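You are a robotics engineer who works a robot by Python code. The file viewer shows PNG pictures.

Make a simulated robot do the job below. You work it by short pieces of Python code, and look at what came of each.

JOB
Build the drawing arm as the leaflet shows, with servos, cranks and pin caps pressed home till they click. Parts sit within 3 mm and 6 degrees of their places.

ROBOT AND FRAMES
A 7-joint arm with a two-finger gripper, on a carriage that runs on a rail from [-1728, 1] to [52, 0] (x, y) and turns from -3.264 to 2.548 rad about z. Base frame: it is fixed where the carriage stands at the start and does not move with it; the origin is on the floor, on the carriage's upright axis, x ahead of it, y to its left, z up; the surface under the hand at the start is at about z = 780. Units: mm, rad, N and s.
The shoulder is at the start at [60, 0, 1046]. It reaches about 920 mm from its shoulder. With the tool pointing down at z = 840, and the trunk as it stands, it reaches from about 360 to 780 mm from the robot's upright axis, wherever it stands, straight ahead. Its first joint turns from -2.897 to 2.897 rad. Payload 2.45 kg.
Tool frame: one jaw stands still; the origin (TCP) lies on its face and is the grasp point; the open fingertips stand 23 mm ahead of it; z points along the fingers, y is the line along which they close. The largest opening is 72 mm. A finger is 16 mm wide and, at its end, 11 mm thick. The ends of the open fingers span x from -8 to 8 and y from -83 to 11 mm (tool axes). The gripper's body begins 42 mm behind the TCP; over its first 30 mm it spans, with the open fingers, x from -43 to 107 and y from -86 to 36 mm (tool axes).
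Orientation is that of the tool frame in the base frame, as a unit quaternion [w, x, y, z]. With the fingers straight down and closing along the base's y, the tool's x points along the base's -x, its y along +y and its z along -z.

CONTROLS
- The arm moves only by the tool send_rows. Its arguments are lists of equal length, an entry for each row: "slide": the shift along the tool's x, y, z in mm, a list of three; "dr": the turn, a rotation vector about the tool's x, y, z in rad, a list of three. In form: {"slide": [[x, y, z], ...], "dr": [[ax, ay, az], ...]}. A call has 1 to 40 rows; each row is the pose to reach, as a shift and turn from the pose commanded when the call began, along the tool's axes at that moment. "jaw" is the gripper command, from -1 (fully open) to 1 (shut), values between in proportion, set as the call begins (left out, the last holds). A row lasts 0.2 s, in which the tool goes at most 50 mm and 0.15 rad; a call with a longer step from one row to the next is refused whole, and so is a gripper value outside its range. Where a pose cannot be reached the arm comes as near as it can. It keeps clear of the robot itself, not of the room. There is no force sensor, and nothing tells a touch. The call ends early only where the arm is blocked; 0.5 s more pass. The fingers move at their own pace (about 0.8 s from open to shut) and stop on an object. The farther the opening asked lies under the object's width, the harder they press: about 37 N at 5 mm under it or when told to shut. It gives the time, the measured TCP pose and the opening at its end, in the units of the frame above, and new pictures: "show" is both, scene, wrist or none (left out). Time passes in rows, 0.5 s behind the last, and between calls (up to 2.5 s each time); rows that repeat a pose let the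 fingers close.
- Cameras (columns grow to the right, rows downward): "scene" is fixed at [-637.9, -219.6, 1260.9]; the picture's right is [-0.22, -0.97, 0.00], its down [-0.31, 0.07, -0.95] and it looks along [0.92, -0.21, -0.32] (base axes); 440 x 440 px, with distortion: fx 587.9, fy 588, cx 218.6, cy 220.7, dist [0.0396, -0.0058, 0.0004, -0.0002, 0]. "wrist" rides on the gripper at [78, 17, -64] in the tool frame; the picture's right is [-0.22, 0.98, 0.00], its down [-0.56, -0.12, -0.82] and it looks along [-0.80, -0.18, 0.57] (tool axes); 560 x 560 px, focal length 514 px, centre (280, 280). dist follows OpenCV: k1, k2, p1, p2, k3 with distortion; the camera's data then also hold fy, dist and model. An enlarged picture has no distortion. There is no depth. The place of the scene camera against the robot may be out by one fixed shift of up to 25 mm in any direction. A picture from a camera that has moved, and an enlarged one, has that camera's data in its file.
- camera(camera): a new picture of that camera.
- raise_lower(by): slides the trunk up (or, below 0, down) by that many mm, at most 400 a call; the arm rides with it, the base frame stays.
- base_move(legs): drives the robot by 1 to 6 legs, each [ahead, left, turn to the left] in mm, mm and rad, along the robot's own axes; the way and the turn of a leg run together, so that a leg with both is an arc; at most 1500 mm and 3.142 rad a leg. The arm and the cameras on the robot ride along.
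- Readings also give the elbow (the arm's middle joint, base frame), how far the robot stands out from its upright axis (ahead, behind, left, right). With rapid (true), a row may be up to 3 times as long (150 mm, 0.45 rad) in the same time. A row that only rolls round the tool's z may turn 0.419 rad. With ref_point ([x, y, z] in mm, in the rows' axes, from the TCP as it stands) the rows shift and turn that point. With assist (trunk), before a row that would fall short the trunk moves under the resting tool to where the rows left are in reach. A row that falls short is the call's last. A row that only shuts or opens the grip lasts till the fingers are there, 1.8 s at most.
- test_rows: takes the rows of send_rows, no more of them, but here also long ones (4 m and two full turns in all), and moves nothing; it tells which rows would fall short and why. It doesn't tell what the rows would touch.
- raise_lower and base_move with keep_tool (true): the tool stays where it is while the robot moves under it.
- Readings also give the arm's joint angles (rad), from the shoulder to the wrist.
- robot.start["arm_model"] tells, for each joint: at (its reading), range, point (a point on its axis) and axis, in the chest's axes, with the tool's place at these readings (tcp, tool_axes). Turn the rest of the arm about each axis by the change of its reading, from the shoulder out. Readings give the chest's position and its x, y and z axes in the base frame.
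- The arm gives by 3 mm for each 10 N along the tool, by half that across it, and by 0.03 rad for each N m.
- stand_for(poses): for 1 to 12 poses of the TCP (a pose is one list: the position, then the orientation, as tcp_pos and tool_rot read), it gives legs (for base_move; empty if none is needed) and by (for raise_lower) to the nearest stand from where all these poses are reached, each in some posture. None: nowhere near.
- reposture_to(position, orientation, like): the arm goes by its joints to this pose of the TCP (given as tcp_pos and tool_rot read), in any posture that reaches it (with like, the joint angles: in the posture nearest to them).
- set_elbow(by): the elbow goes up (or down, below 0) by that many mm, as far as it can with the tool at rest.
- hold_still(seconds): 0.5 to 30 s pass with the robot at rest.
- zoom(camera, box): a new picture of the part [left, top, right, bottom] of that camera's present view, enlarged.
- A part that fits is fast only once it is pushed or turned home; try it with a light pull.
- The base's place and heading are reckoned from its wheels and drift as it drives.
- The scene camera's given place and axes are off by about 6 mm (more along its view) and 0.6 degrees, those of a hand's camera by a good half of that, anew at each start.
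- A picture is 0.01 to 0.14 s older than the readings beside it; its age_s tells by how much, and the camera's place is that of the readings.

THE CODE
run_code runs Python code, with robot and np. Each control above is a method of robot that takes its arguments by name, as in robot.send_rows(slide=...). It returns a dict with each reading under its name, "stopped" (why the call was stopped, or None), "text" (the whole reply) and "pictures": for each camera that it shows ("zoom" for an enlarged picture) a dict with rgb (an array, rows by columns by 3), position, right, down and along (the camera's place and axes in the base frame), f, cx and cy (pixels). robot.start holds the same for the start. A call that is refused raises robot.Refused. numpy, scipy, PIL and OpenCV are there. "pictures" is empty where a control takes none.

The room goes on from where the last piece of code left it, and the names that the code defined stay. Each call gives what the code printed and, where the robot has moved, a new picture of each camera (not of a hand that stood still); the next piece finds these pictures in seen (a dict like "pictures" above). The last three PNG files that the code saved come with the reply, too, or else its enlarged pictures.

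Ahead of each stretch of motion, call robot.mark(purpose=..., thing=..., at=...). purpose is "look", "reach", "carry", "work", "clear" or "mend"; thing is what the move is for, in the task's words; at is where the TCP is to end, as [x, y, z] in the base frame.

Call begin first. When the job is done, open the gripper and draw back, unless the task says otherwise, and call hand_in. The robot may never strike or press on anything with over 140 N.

Request:
begin()

```text
The code runs in /workdir/runs/start0.
clock: 0.0
tcp_pos: [-257.2, -425.2, 1111.1]
tool_rot: [-0.001, 0.001, 1.0, 0.0]
gripper_width: 72.0
joint angles: [2.353, 0.476, 0.209, 1.524, -0.49, 1.361, -2.508]
elbow: [-91.0, -160.7, 1390.8]
trunk travel left (down, up): [-529.0, 61.0]
robot x, y, heading: [-3.8, -0.9, 0.0]
stands out: [262.0, 1938.0, 219.0, 510.0]
chest position: [1.2, 1.0, 1045.0]
chest axes: [[1.0, 0.0, 0.0], [0.0, 1.0, 0.0], [0.0, 0.0, 1.0]]
at 0 s; pictures: scene, wrist
```

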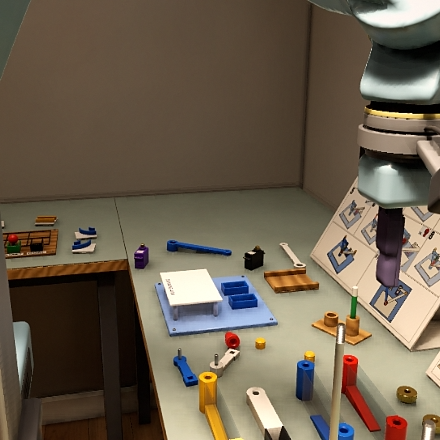

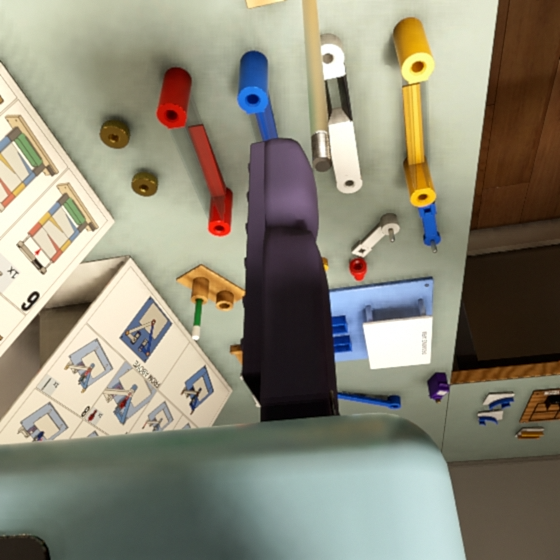

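```python
import json
print({k:(v if k!='pictures' else None) for k,v in robot.start.items()})
for k,p in robot.start['pictures'].items():
    print(k,{a:b for a,b in p.items() if a!='rgb'})
from PIL import Image
def Z(cam,box,name=None):
    r=robot.zoom(camera=cam,box=box)
    p=r['pictures']['zoom']
    if name: Image.fromarray(p['rgb']).save(name)
    return p
a=Z('scene',[130,220,330,420],'a.png')
print(a['rgb'].shape,{k:v for k,v in a.items() if k!='rgb'})
b=Z('scene',[300,170,440,360],'b.png')
c=Z('wrist',[0,240,240,480],'c.png')
```

```text
{'stopped': None, 'text': 'clock: 0.0\ntcp_pos: [-257.2, -425.2, 1111.1]\ntool_rot: [-0.001, 0.001, 1.0, 0.0]\ngripper_width: 72.0\njoint angles: [2.353, 0.476, 0.209, 1.524, -0.49, 1.361, -2.508]\nelbow: [-91.0, -160.7, 1390.8]\ntrunk travel left (down, up): [-529.0, 61.0]\nrobot x, y, heading: [-3.8, -0.9, 0.0]\nstands out: [262.0, 1938.0, 219.0, 510.0]\nchest position: [1.2, 1.0, 1045.0]\nchest axes: [[1.0, 0.0, 0.0], [0.0, 1.0, 0.0], [0.0, 0.0, 1.0]]', 'clock': 0.0, 'tcp_pos': [-257.2, -425.2, 1111.1], 'tool_rot': [-0.001, 0.001, 1.0, 0.0], 'gripper_width': 72.0, 'joint angles': [2.353, 0.476, 0.209, 1.524, -0.49, 1.361, -2.508], 'elbow': [-91.0, -160.7, 1390.8], 'trunk travel left (down, up)': [-529.0, 61.0], 'robot x, y, heading': [-3.8, -0.9, 0.0], 'stands out': [262.0, 1938.0, 219.0, 510.0], 'chest position': [1.2, 1.0, 1045.0], 'chest axes': [[1.0, 0.0, 0.0], [0.0, 1.0, 0.0], [0.0, 0.0, 1.0]], 'pictures': None, 'arm_model': {'at': [2.3534, 0.47647, 0.20996, 1.5235, -0.48974, 1.36101, -2.50734], 'range': [[-2.86234, 2.86234], [-1.46608, 2.05949], [-2.56563, 2.56563], [0.03491, 2.56563], [-2.86234, 2.86234], [-2.86234, 2.86234], [-3.00197, 3.00197]], 'point': [[60.0, 0.0, -168.4], [60.0, 0.0, 0.0], [20.6, -39.6, 108.2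], [-89.1, -161.2, 343.5], [-150.4, -252.9, 336.2], [-256.1, -424.3, 246.7], [-256.1, -424.4, 176.7]], 'axis': [[0.0, 0.0, -1.0], [0.7091, -0.7051, 0.0], [-0.3234, -0.3252, 0.8886], [0.8241, -0.5583, 0.0956], [-0.4798, -0.7778, -0.406], [0.5124, -0.6981, -0.5002], [-0.0003, -0.0002, -1.0]], 'slides': [False, False, False, False, False, False, False], 'tcp': [-256.2, -424.4, 65.1], 'tool_axes': [[-1.0, 0.0009, 0.0003], [0.0009, 1.0, -0.0002], [-0.0003, -0.0002, -1.0]]}}
scene {'position': array([-637.9, -219.6, 1260.9]), 'right': array([-0.2229, -0.9748,  0.    ]), 'down': array([-0.3139,  0.0718, -0.9467]), 'along': array([ 0.9229, -0.2111, -0.322 ]), 'f': 587.9, 'cx': 218.6, 'cy': 220.7, 'fy': 588.0, 'dist': array([ 0.0396, -0.0058,  0.0004, -0.0002,  0.    ]), 'model': 'radial', 'age_s': 0.094}
wrist {'position': array([-334.1, -407.6, 1175.9]), 'right': array([ 0.2184,  0.9758, -0.0011]), 'down': array([ 0.5602, -0.1245,  0.819 ]), 'along': array([ 0.799 , -0.1795, -0.5738]), 'f': 513.6, 'cx': 280.0, 'cy': 280.0, 'age_s': 0.08}
(440, 440, 3) {'position': array([-637.9, -219.6, 1260.9]), 'right': array([-0.2229, -0.9748,  0.    ]), 'down': array([-0.3139,  0.0718, -0.9467]), 'along': array([ 0.9229, -0.2111, -0.322 ]), 'f': 1294.7, 'cx': 194.9, 'cy': 2.4, 'age_s': 0.094}
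at 0 s; pictures: a.png, b.png, c.png
```

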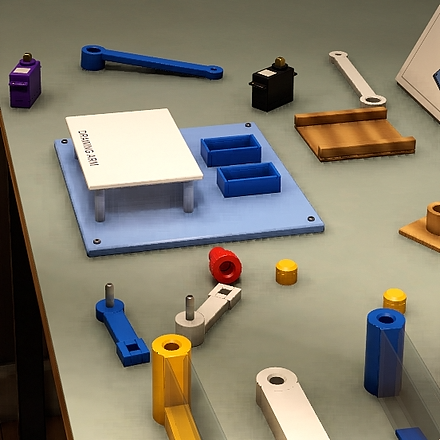

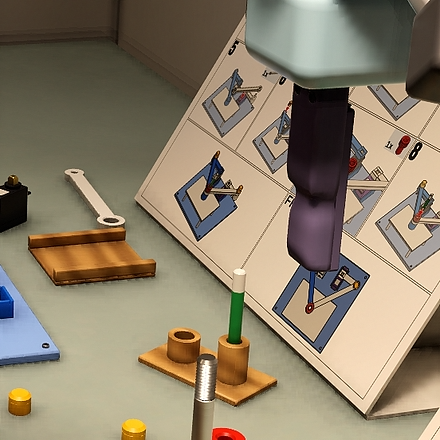

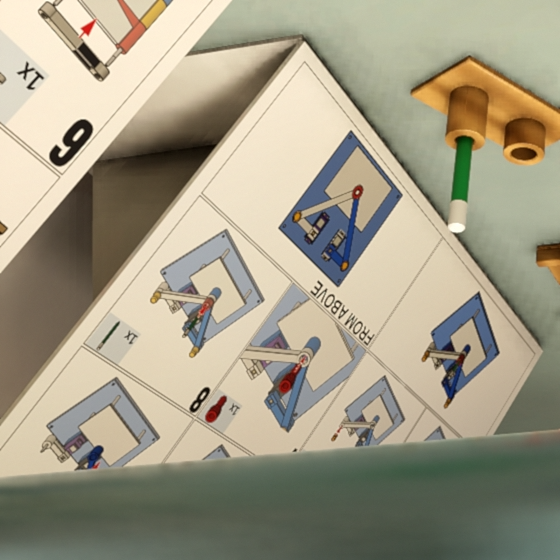

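```python
import cv2
from scipy.spatial.transform import Rotation as Rot
np.set_printoptions(precision=2,suppress=True,linewidth=150)
def ray(p,u,v):
    if 'dist' in p and p.get('dist') is not None:
        K=np.array([[p['f'],0,p['cx']],[0,p.get('fy',p['f']),p['cy']],[0,0,1]])
        x,y=cv2.undistortPoints(np.array([[[u,v]]],float),K,np.array(p['dist']))[0,0]
    else:
        x=(u-p['cx'])/p['f'];y=(v-p['cy'])/p['f']
    d=np.array(p['along'])+x*np.array(p['right'])+y*np.array(p['down'])
    return np.array(p['position']),d/np.linalg.norm(d)
def onz(p,u,v,z=780):
    o,d=ray(p,u,v); return o+d*(z-o[2])/d[2]
def proj(p,P):
    q=np.array(P,float)-np.array(p['position'])
    z=q@p['along'];x=q@p['right']/z;y=q@p['down']/z
    if p.get('dist') is not None:
        k=p['dist'];r2=x*x+y*y;s=1+k[0]*r2+k[1]*r2*r2
        x,y=x*s,y*s
    return np.stack([p['cx']+p['f']*x,p['cy']+p['f']*y],-1)
def tri(*obs):
    A=np.zeros((3,3));b=np.zeros(3);L=[]
    for p,u,v in obs:
        o,d=ray(p,u,v);M=np.eye(3)-np.outer(d,d);A+=M;b+=M@o;L.append((o,M))
    X=np.linalg.solve(A,b)
    return X,[round(float(np.linalg.norm(M@(X-o))),2) for o,M in L]
S0=robot.start['pictures']['scene'];W0=robot.start['pictures']['wrist']
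for n,(u,v) in dict(baseNL=(170,336),baseNR=(277,324),baseFR=(245,276),baseFL=(155,284),purple=(141,267),black=(253,269),bluelink1=(172,251),bluelink2=(227,254),wl1=(284,245),wl2=(299,265),bluecrank=(186,378),whitecrank=(225,365),red=(232,345),cap1=(260,348),cap2=(309,361),pen=(352,334),leafL=(310,258),leafR=(412,351),tabcorner=(128,260),tabedge=(165,440)).items():
    print(n,onz(S0,u,v))
print(tri((S0,354,288),(W0,196,337)))
print(tri((S0,412,351),(W0,131,256)))
print(tri((S0,310,258),(W0,232,390)))
print(tri((S0,170,335),(W0,433,278)))
d=Z('scene',[170,325,280,435],'a.png')
e=Z('wrist',[320,180,480,340],'b.png')
f=Z('wrist',[300,280,480,460],'c.png')
```

```text
baseNL [ 196.25 -330.17  780.  ]
baseNR [ 195.51 -510.48  780.  ]
baseFR [ 395.76 -509.91  780.  ]
baseFL [ 398.38 -330.85  780.  ]
purple [ 487.27 -312.91  780.  ]
black [ 425.73 -535.07  780.  ]
bluelink1 [ 561.1  -388.44  780.  ]
bluelink2 [ 516.89 -502.5   780.  ]
wl1 [ 540.92 -641.13  780.  ]
wl2 [ 424.58 -634.02  780.  ]
bluecrank [  74.96 -335.2   780.  ]
whitecrank [  94.81 -396.88  780.  ]
red [ 147.07 -420.67  780.  ]
cap1 [ 128.84 -460.83  780.  ]
cap2 [  77.65 -521.48  780.  ]
pen [ 137.49 -618.41  780.  ]
leafL [ 455.39 -670.24  780.  ]
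leafR [  70.02 -685.63  780.  ]
tabcorner [ 531.   -289.86  780.  ]
tabedge [ -47.08 -288.32  780.  ]
(array([ 319.75, -697.57,  780.58]), [13.47, 13.47])
(array([ 280.28, -813.57,  641.19]), [8.78, 8.78])
(array([ 537.36, -699.66,  766.77]), [20.91, 20.91])
(array([ 261.99, -333.69,  759.98]), [14.47, 14.47])
at 0 s; pictures: a.png, b.png, c.png
```

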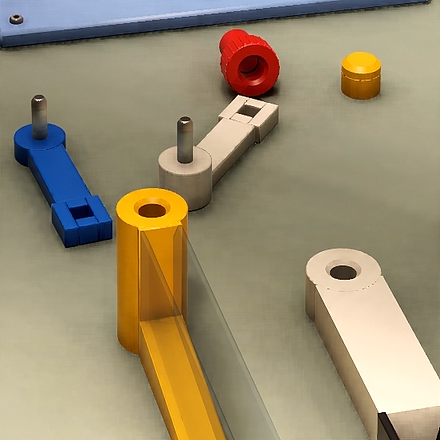

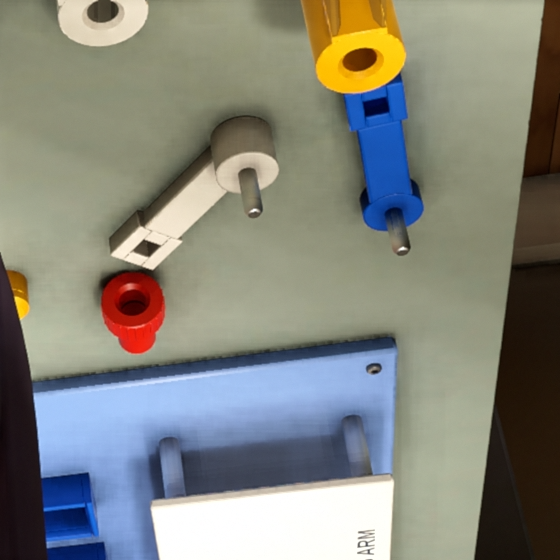

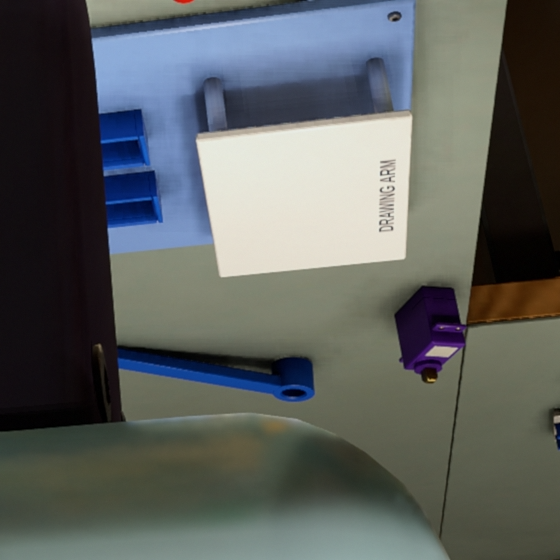

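```python
print(onz(W0,131,256),onz(W0,232,390))
for n,(u,v) in dict(baseNL=(433,278),purple=(441,374),whitecrank=(388,222),bluecrankpin=(432,238),pen=(199,287),red=(358,265)).items(): print(n,onz(W0,u,v))
def q2R(q): return Rot.from_quat([q[1],q[2],q[3],q[0]]).as_matrix()
def R2q(R):
    x,y,z,w=Rot.from_matrix(R).as_quat(); return [float(w),float(x),float(y),float(z)]
def Rz(a): return Rot.from_euler('z',a,degrees=True).as_matrix()
def Rdown(yaw,tilt=0,roll=0):
    # yaw: base azimuth (deg) of tool x; tilt about tool y (deg); roll about tool x
    a=np.radians(yaw);x=np.array([np.cos(a),np.sin(a),0]);z=np.array([0,0,-1.]);y=np.cross(z,x)
    return np.stack([x,y,z],1)@Rot.from_euler('y',tilt,degrees=True).as_matrix()@Rot.from_euler('x',roll,degrees=True).as_matrix()
R0=q2R(robot.start['tool_rot']);P0=np.array(robot.start['tcp_pos'])
CAMt=R0.T@(W0['position']-P0);CAMR=R0.T@np.stack([W0['right'],W0['down'],W0['along']],1)
print(CAMt,CAMR.T)
def fakecam(P,R):
    M=R@CAMR
    return dict(position=np.array(P)+R@CAMt,right=M[:,0],down=M[:,1],along=M[:,2],f=513.6,cx=280,cy=280)
# leaflet side edge: point along near side edge in wrist picture
a=onz(W0,131,256)
for (u,v) in [(0,415),(60,340)]:
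    o,d=ray(W0,u,v);t=(a[0]-o[0])/d[0];print('edge',o+t*d)
```

```text
[ 125.03 -703.2   780.  ] [ 559.08 -703.18  780.  ]
baseNL [ 256.94 -331.02  780.  ]
purple [ 571.07 -310.92  780.  ]
whitecrank [ 130.19 -383.99  780.  ]
bluecrankpin [ 170.93 -333.82  780.  ]
pen [ 209.42 -643.46  780.  ]
red [ 206.1  -425.92  780.  ]
[ 77.06  17.45 -64.65] [[-0.22  0.98  0.  ]
 [-0.56 -0.12 -0.82]
 [-0.8  -0.18  0.57]]
edge [ 125.03 -820.68  977.23]
edge [ 125.03 -772.12  891.42]
at 0 s; pictures: none, as the robot has not moved
```

```python
from scipy.spatial.transform import Slerp
from scipy.interpolate import PchipInterpolator
ST=dict(P=P0.copy(),R=R0.copy(),w=72.,last=robot.start)
def upd(r):
    ST['P']=np.array(r['tcp_pos']);ST['R']=q2R(r['tool_rot']);ST['w']=r['gripper_width'];ST['last']=r
    return r
def yawof(R): return np.degrees(np.arctan2(R[1,0],R[0,0]))
def status(r=None):
    r=r or ST['last']
    print('t',r['clock'],'P',r['tcp_pos'],'yaw %.1f'%yawof(ST['R']),'z',np.round(ST['R'][:,2],3).tolist(),'w',r['gripper_width'],'q',r['joint angles'],'stop',r['stopped'])
def plan(wps,v=40.,w=0.12,Pb=None,Rb=None,blend=True,minrows=2):
    # wps: list of (P,R); smooth path through them, eased at both ends
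    Pb=ST['P'] if Pb is None else Pb;Rb=ST['R'] if Rb is None else Rb
    Ps=[np.array(Pb,float)]+[np.array(p,float) for p,_ in wps];Rs=[Rb]
    for _,R in wps: Rs.append(Rs[-1] if R is None else R)
    rots=Rot.from_matrix(np.array(Rs))
    cost=[max(np.linalg.norm(Ps[i+1]-Ps[i])/v,(rots[i].inv()*rots[i+1]).magnitude()/w,1e-3) for i in range(len(wps))]
    s=np.concatenate([[0],np.cumsum(cost)])
    if blend and len(wps)>1: fp=PchipInterpolator(s,np.array(Ps),axis=0)
    else: fp=lambda t:np.stack([np.interp(t,s,np.array(Ps)[:,k]) for k in range(3)],-1)
    sl=Slerp(s,rots)
    n=max(minrows,int(np.ceil(s[-1]+1.5)))
    while True:
        k=np.arange(n)+.5;ra=min(2.5,n/2)
        vel=np.minimum(1,np.minimum(k/ra,(n-k)/ra));t=np.clip(np.cumsum(vel)/vel.sum()*s[-1],0,s[-1])
        PP=fp(t);RR=sl(t)
        dp=np.linalg.norm(np.diff(np.vstack([Ps[0],PP]),axis=0),axis=1).max()
        al=Rot.concatenate([rots[0],RR]);da=(al[:-1].inv()*al[1:]).magnitude().max()
        if dp<=min(49,v*1.2) and da<=min(0.147,w*1.2): break
        n+=1
    slide=[(Rb.T@(p-Pb)).tolist() for p in PP]
    dr=[(rots[0].inv()*RR[i]).as_rotvec().tolist() for i in range(n)]
    return slide,dr
def go(wps,v=40.,w=0.12,jaw=None,show=None,hold=0,quiet=False,**kw):
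    sl,dr=plan(wps,v,w,**{k:kw.pop(k) for k in ('Pb','Rb','blend','minrows') if k in kw})
    sl+= [sl[-1]]*hold;dr+=[dr[-1]]*hold
    a=dict(slide=sl,dr=dr,**kw)
    if jaw is not None:a['jaw']=jaw
    if show:a['show']=show
    r=upd(robot.send_rows(**a))
    if not quiet: print(len(sl),'rows',end=' ');status(r)
    return r
def test(wps,**kw):
    sl,dr=plan(wps,**kw);r=robot.test_rows(slide=sl,dr=dr);print(len(sl),r['text'])
def jw(mm): return float(np.clip(1-2*mm/72,-1,1))
LF=np.array([[125,-703,780],[559,-703,780],[559,-853,1040],[125,-853,1040]])
for P,yw,tl in [((120,-390,1130),110,-12),((120,-390,1130),120,-12),((120,-390,1130),120,12),((330,-390,1130),100,-12)]:
    c=fakecam(P,Rdown(yw,tl));print(P,yw,tl,c['along'],proj(c,LF).round().tolist())
test([((120,-390,1130),Rdown(120,-12))])
```

```text
(120, -390, 1130) 110 -12 [ 0.14 -0.91 -0.39] [[228.0, 79.0], [610.0, 105.0], [585.0, 361.0], [223.0, 365.0]]
(120, -390, 1130) 120 -12 [ 0.3  -0.87 -0.39] [[173.0, 72.0], [525.0, 142.0], [489.0, 375.0], [147.0, 365.0]]
(120, -390, 1130) 120 12 [ 0.18 -0.66 -0.73] [[212.0, 250.0], [550.0, 341.0], [540.0, 612.0], [137.0, 548.0]]
(330, -390, 1130) 100 -12 [-0.02 -0.92 -0.39] [[79.0, 91.0], [501.0, 64.0], [503.0, 352.0], [107.0, 373.0]]
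11 every row is in reach
at 0 s; pictures: scene, wrist
```

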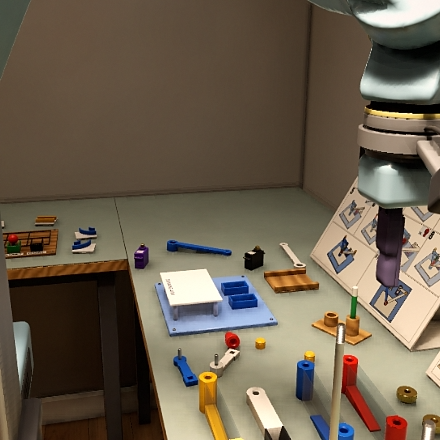

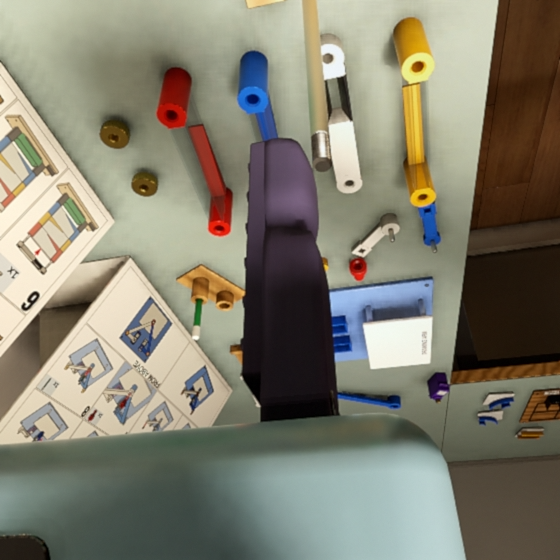

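```python
robot.mark(purpose='look',thing='leaflet',at=[150,-400,1130])
r=go([((150,-400,1130),Rdown(120,-12))],show='both')
W1=r['pictures']['wrist'];S1=r['pictures']['scene']
```

```text
12 rows t 2.9 P [151.6, -398.1, 1131.1] yaw 119.7 z [0.108, -0.178, -0.978] w 72.0 q [1.623, 0.099, 0.267, 2.028, -0.197, 0.956, -0.597] stop None
at 3 s; pictures: scene, wrist
```

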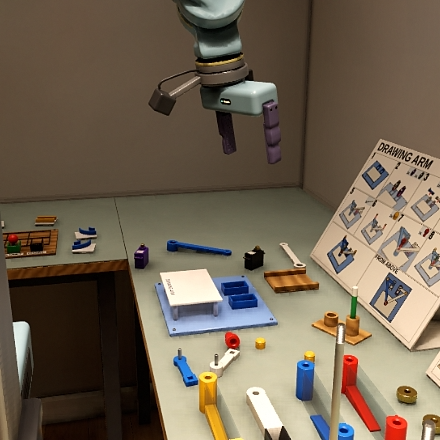

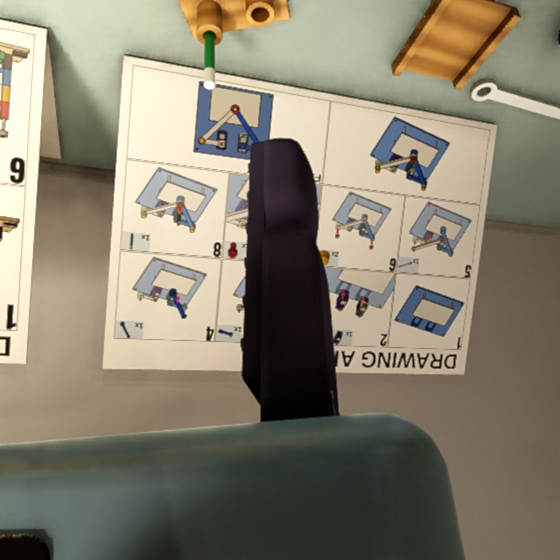

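```python
def hires(cam,box,k=6,tile=None):
    # mosaic of zooms -> a picture dict at k x
    N=560 if cam=='wrist' else 440
    tile=tile or N/k
    l,t,r_,b=box;Wd=int((r_-l)*k);H=int((b-t)*k);out=np.zeros((H,Wd,3),np.uint8)
    base=None
    T=int(np.ceil(tile))
    for y in range(t,b,T-4):
        for x in range(l,r_,T-4):
            xx=min(x,N-T);yy=min(y,N-T)
            p=robot.zoom(camera=cam,box=[xx,yy,xx+T,yy+T])['pictures']['zoom']
            if base is None:
                f0=p['f']*T/p['rgb'].shape[1]
                cx0=p['cx']*T/p['rgb'].shape[1]+xx;cy0=p['cy']*T/p['rgb'].shape[0]+yy
                base={kk:p[kk] for kk in ('position','right','down','along')}
                base.update(f=f0*k,cx=(cx0-l)*k,cy=(cy0-t)*k)
            s=base['f']/p['f']
            M=np.array([[s,0,base['cx']-s*p['cx']+.5*(s-1)],[0,s,base['cy']-s*p['cy']+.5*(s-1)]])
            w_=cv2.warpAffine(p['rgb'],M,(Wd,H),flags=cv2.INTER_CUBIC)
            m=np.zeros(p['rgb'].shape[:2],np.uint8);m[2:-2,2:-2]=255
            m=cv2.warpAffine(m,M,(Wd,H),flags=cv2.INTER_NEAREST)>0
            out[m]=w_[m]
    base['rgb']=out
    return base
H1=hires('wrist',[96,48,504,384])
print({k:v for k,v in H1.items() if k!='rgb'})
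src=(np.array([[465,375],[103,369],[124,55],[496,125]],np.float32)-[96,48])*6
Wl,Hl=2600,1800
Hm=cv2.getPerspectiveTransform(src.astype(np.float32),np.array([[0,0],[Wl,0],[Wl,Hl],[0,Hl]],np.float32))
L1=cv2.warpPerspective(H1['rgb'],Hm,(Wl,Hl),flags=cv2.INTER_CUBIC)
Image.fromarray(L1[150:1250,0:1300]).save('a.png');Image.fromarray(L1[150:1250,1400:2600]).save('b.png');Image.fromarray(L1[1150:1800,200:2400]).save('c.png')
```

```text
{'position': array([ 121.9, -312.5, 1177.8]), 'right': array([0.95, 0.3 , 0.05]), 'down': array([ 0.08, -0.39,  0.92]), 'along': array([ 0.3 , -0.87, -0.4 ]), 'f': 3081.3535714285717, 'cx': 1104.03, 'cy': 1391.972142857143}
at 3 s; pictures: a.png, b.png
```

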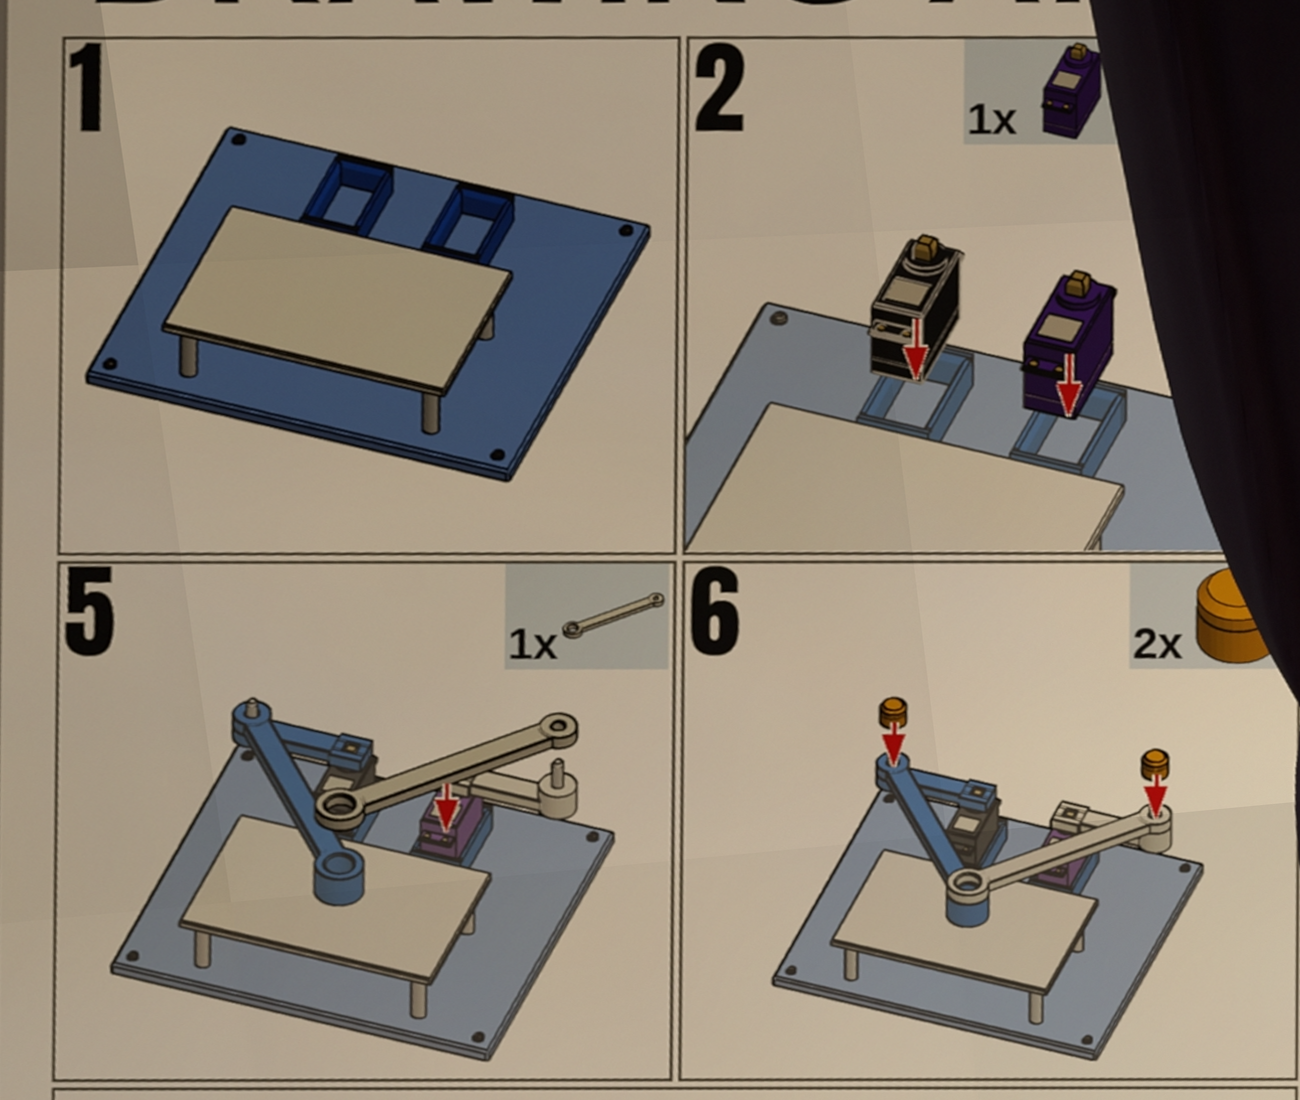

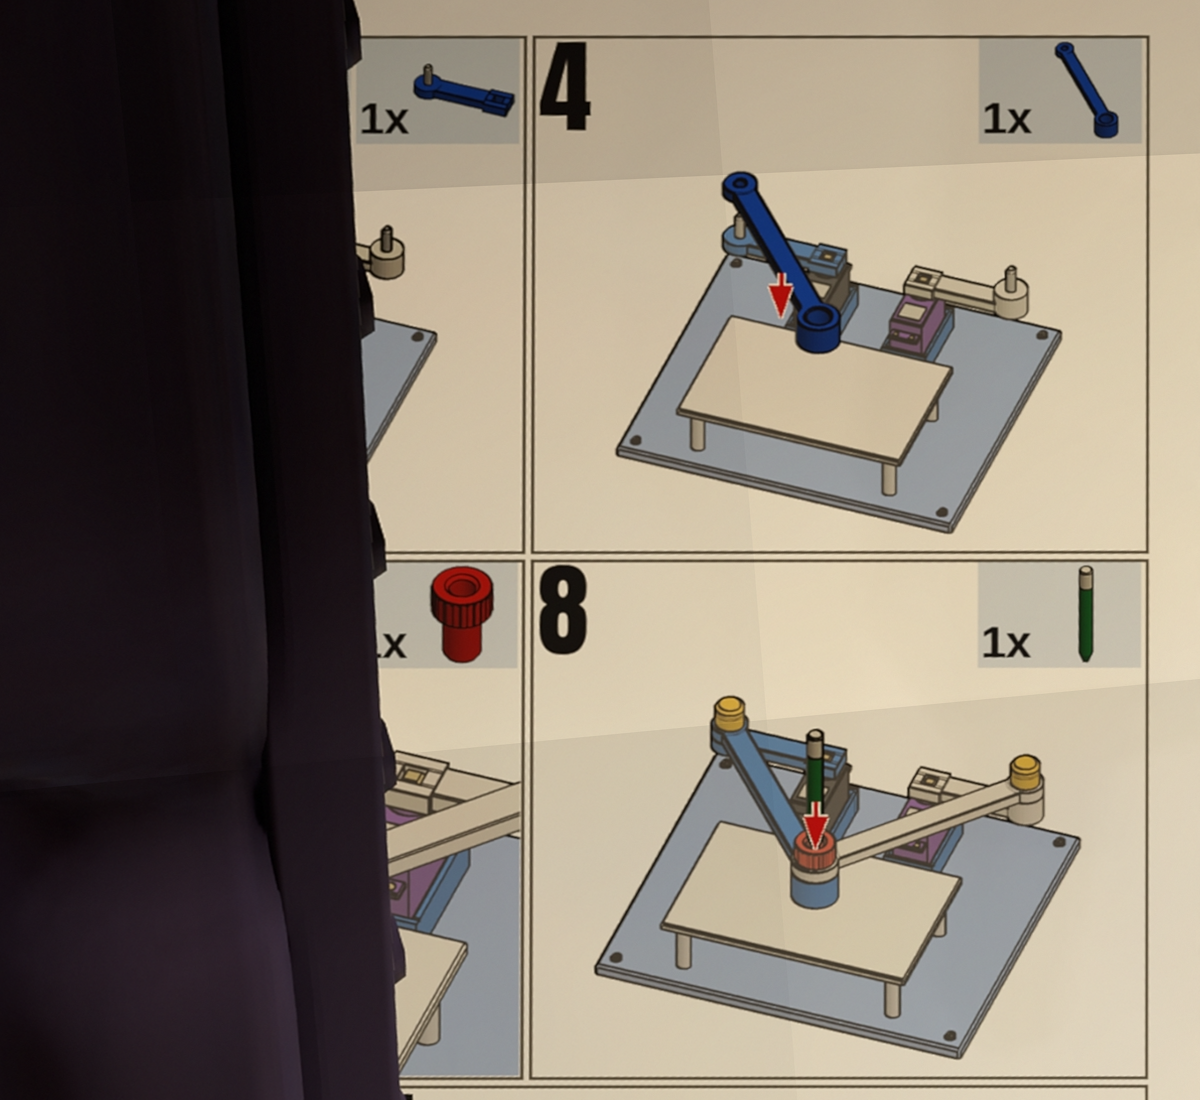

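```python
Image.fromarray(L1[1150:1800,200:2400]).save('c.png')
HS=hires('scene',[120,130,440,440])
Image.fromarray(HS['rgb'][0:1400,1100:]).save('a.png')
Image.fromarray(HS['rgb'][600:1700,0:1600]).save('b.png')
```

```text
at 3 s; pictures: a.png, b.png
```

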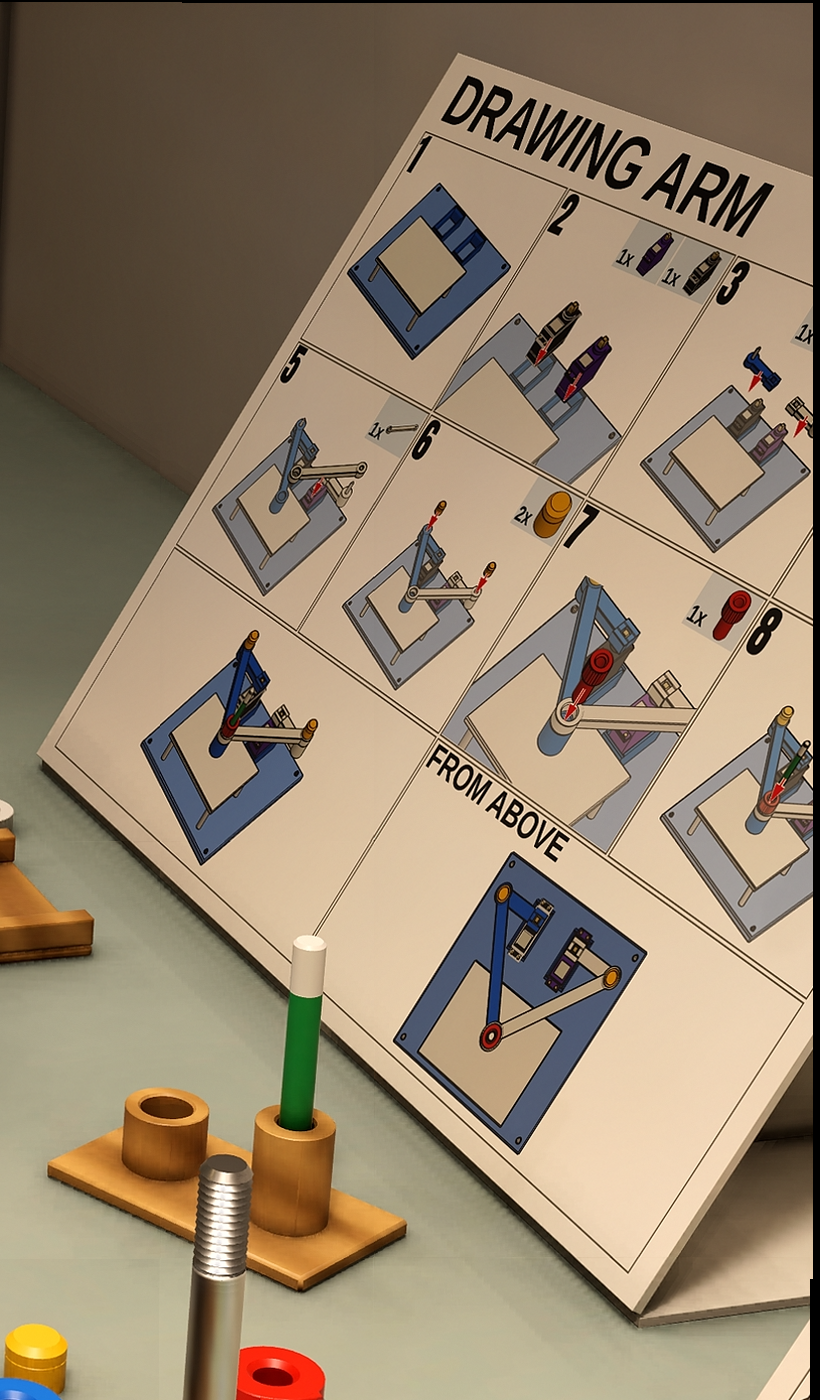

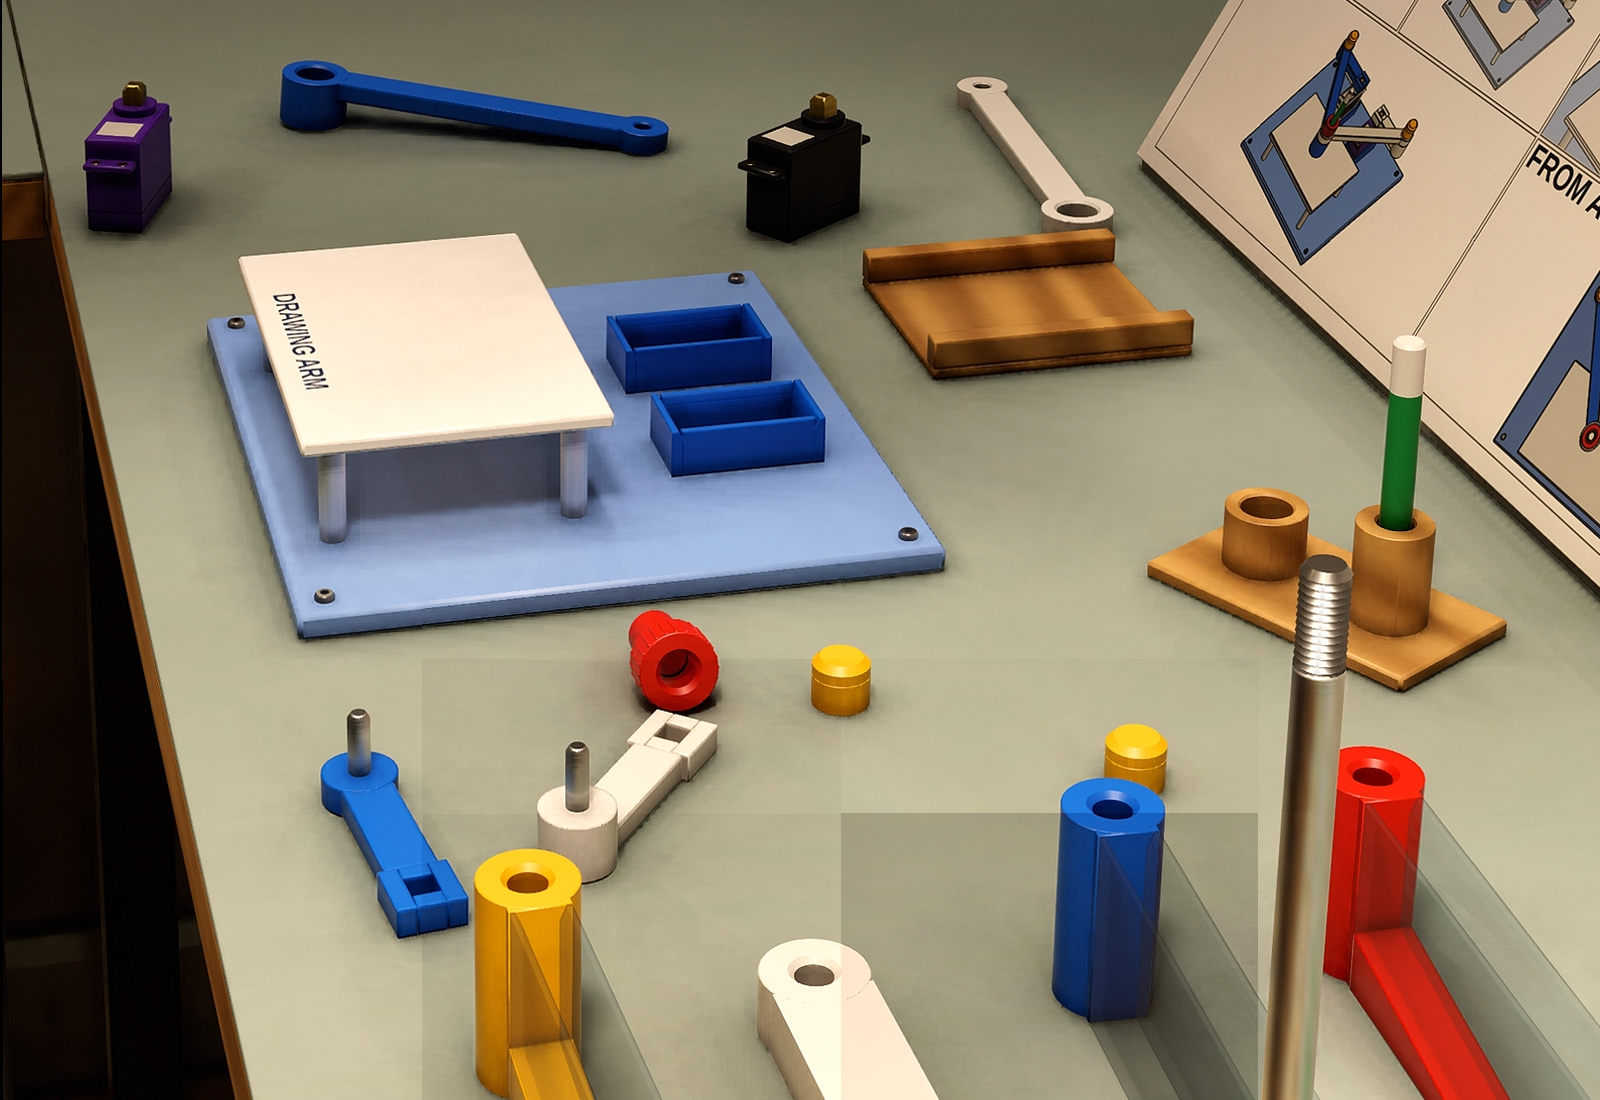

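View /workdir/runs/start0/c.png

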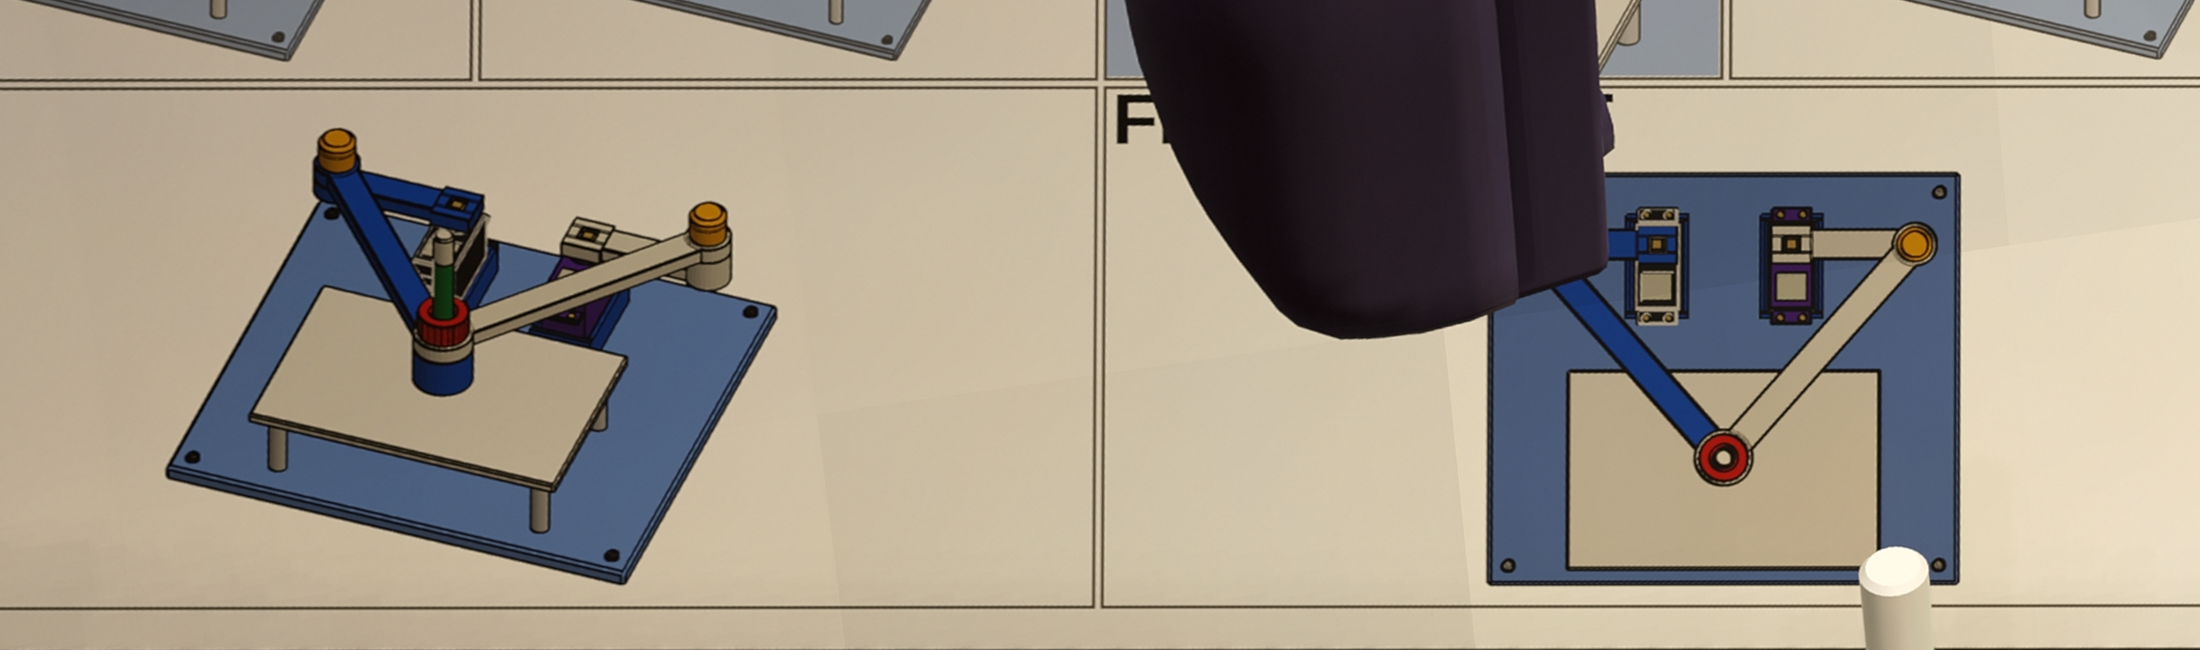

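```python
import time
t0=time.time()
V={}
def snap(name,box=None,k=6):
    p=hires('wrist',box or [0,0,560,440],k)
    p['P']=ST['P'].copy();p['R']=ST['R'].copy();p['cam']='wrist';V[name]=p;return p
def snapS(name,box,k=6):
    p=hires('scene',box,k);p['cam']='scene';V[name]=p;return p
def crop(p,box,name,sc=1,grid=100,marks=None,gamma=1.0):
    l,t,r_,b=[int(x) for x in box];H,W=p['rgb'].shape[:2]
    l=max(l,0);t=max(t,0);r_=min(r_,W);b=min(b,H)
    im=p['rgb'][t:b,l:r_].copy()
    if gamma!=1: im=(255*(im/255.)**gamma).astype(np.uint8)
    if sc!=1: im=cv2.resize(im,None,fx=sc,fy=sc,interpolation=cv2.INTER_CUBIC if sc>1 else cv2.INTER_AREA)
    im=np.ascontiguousarray(im)
    if marks is not None:
        for m in marks:
            m=(np.atleast_2d(m)-[l,t])*sc-.5
            if len(m)==1: cv2.drawMarker(im,tuple(int(round(x)) for x in m[0]),(0,255,0),cv2.MARKER_CROSS,14,1)
            else: cv2.polylines(im,[np.round(m*16).astype(np.int32)],False,(0,255,0),1,cv2.LINE_AA,4)
    if name: Image.fromarray(im).save(name)
    print(name,'offset',(l,t),'scale',sc)
    return im
p=snap('w1');print(time.time()-t0)
HS['cam']='scene';V['s1']=HS
g=snapS('s1g',[140,40,300,180])
crop(p,[500,0,3360,900],'a.png',sc=.6)
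crop(g,[0,0,960,840],'b.png')
crop(p,[1300,700,2200,1700],'c.png',gamma=.6)
```

```text
33.60745453834534
a.png offset (500, 0) scale 0.6
b.png offset (0, 0) scale 1
c.png offset (1300, 700) scale 1
at 3 s; pictures: a.png, b.png, c.png
```

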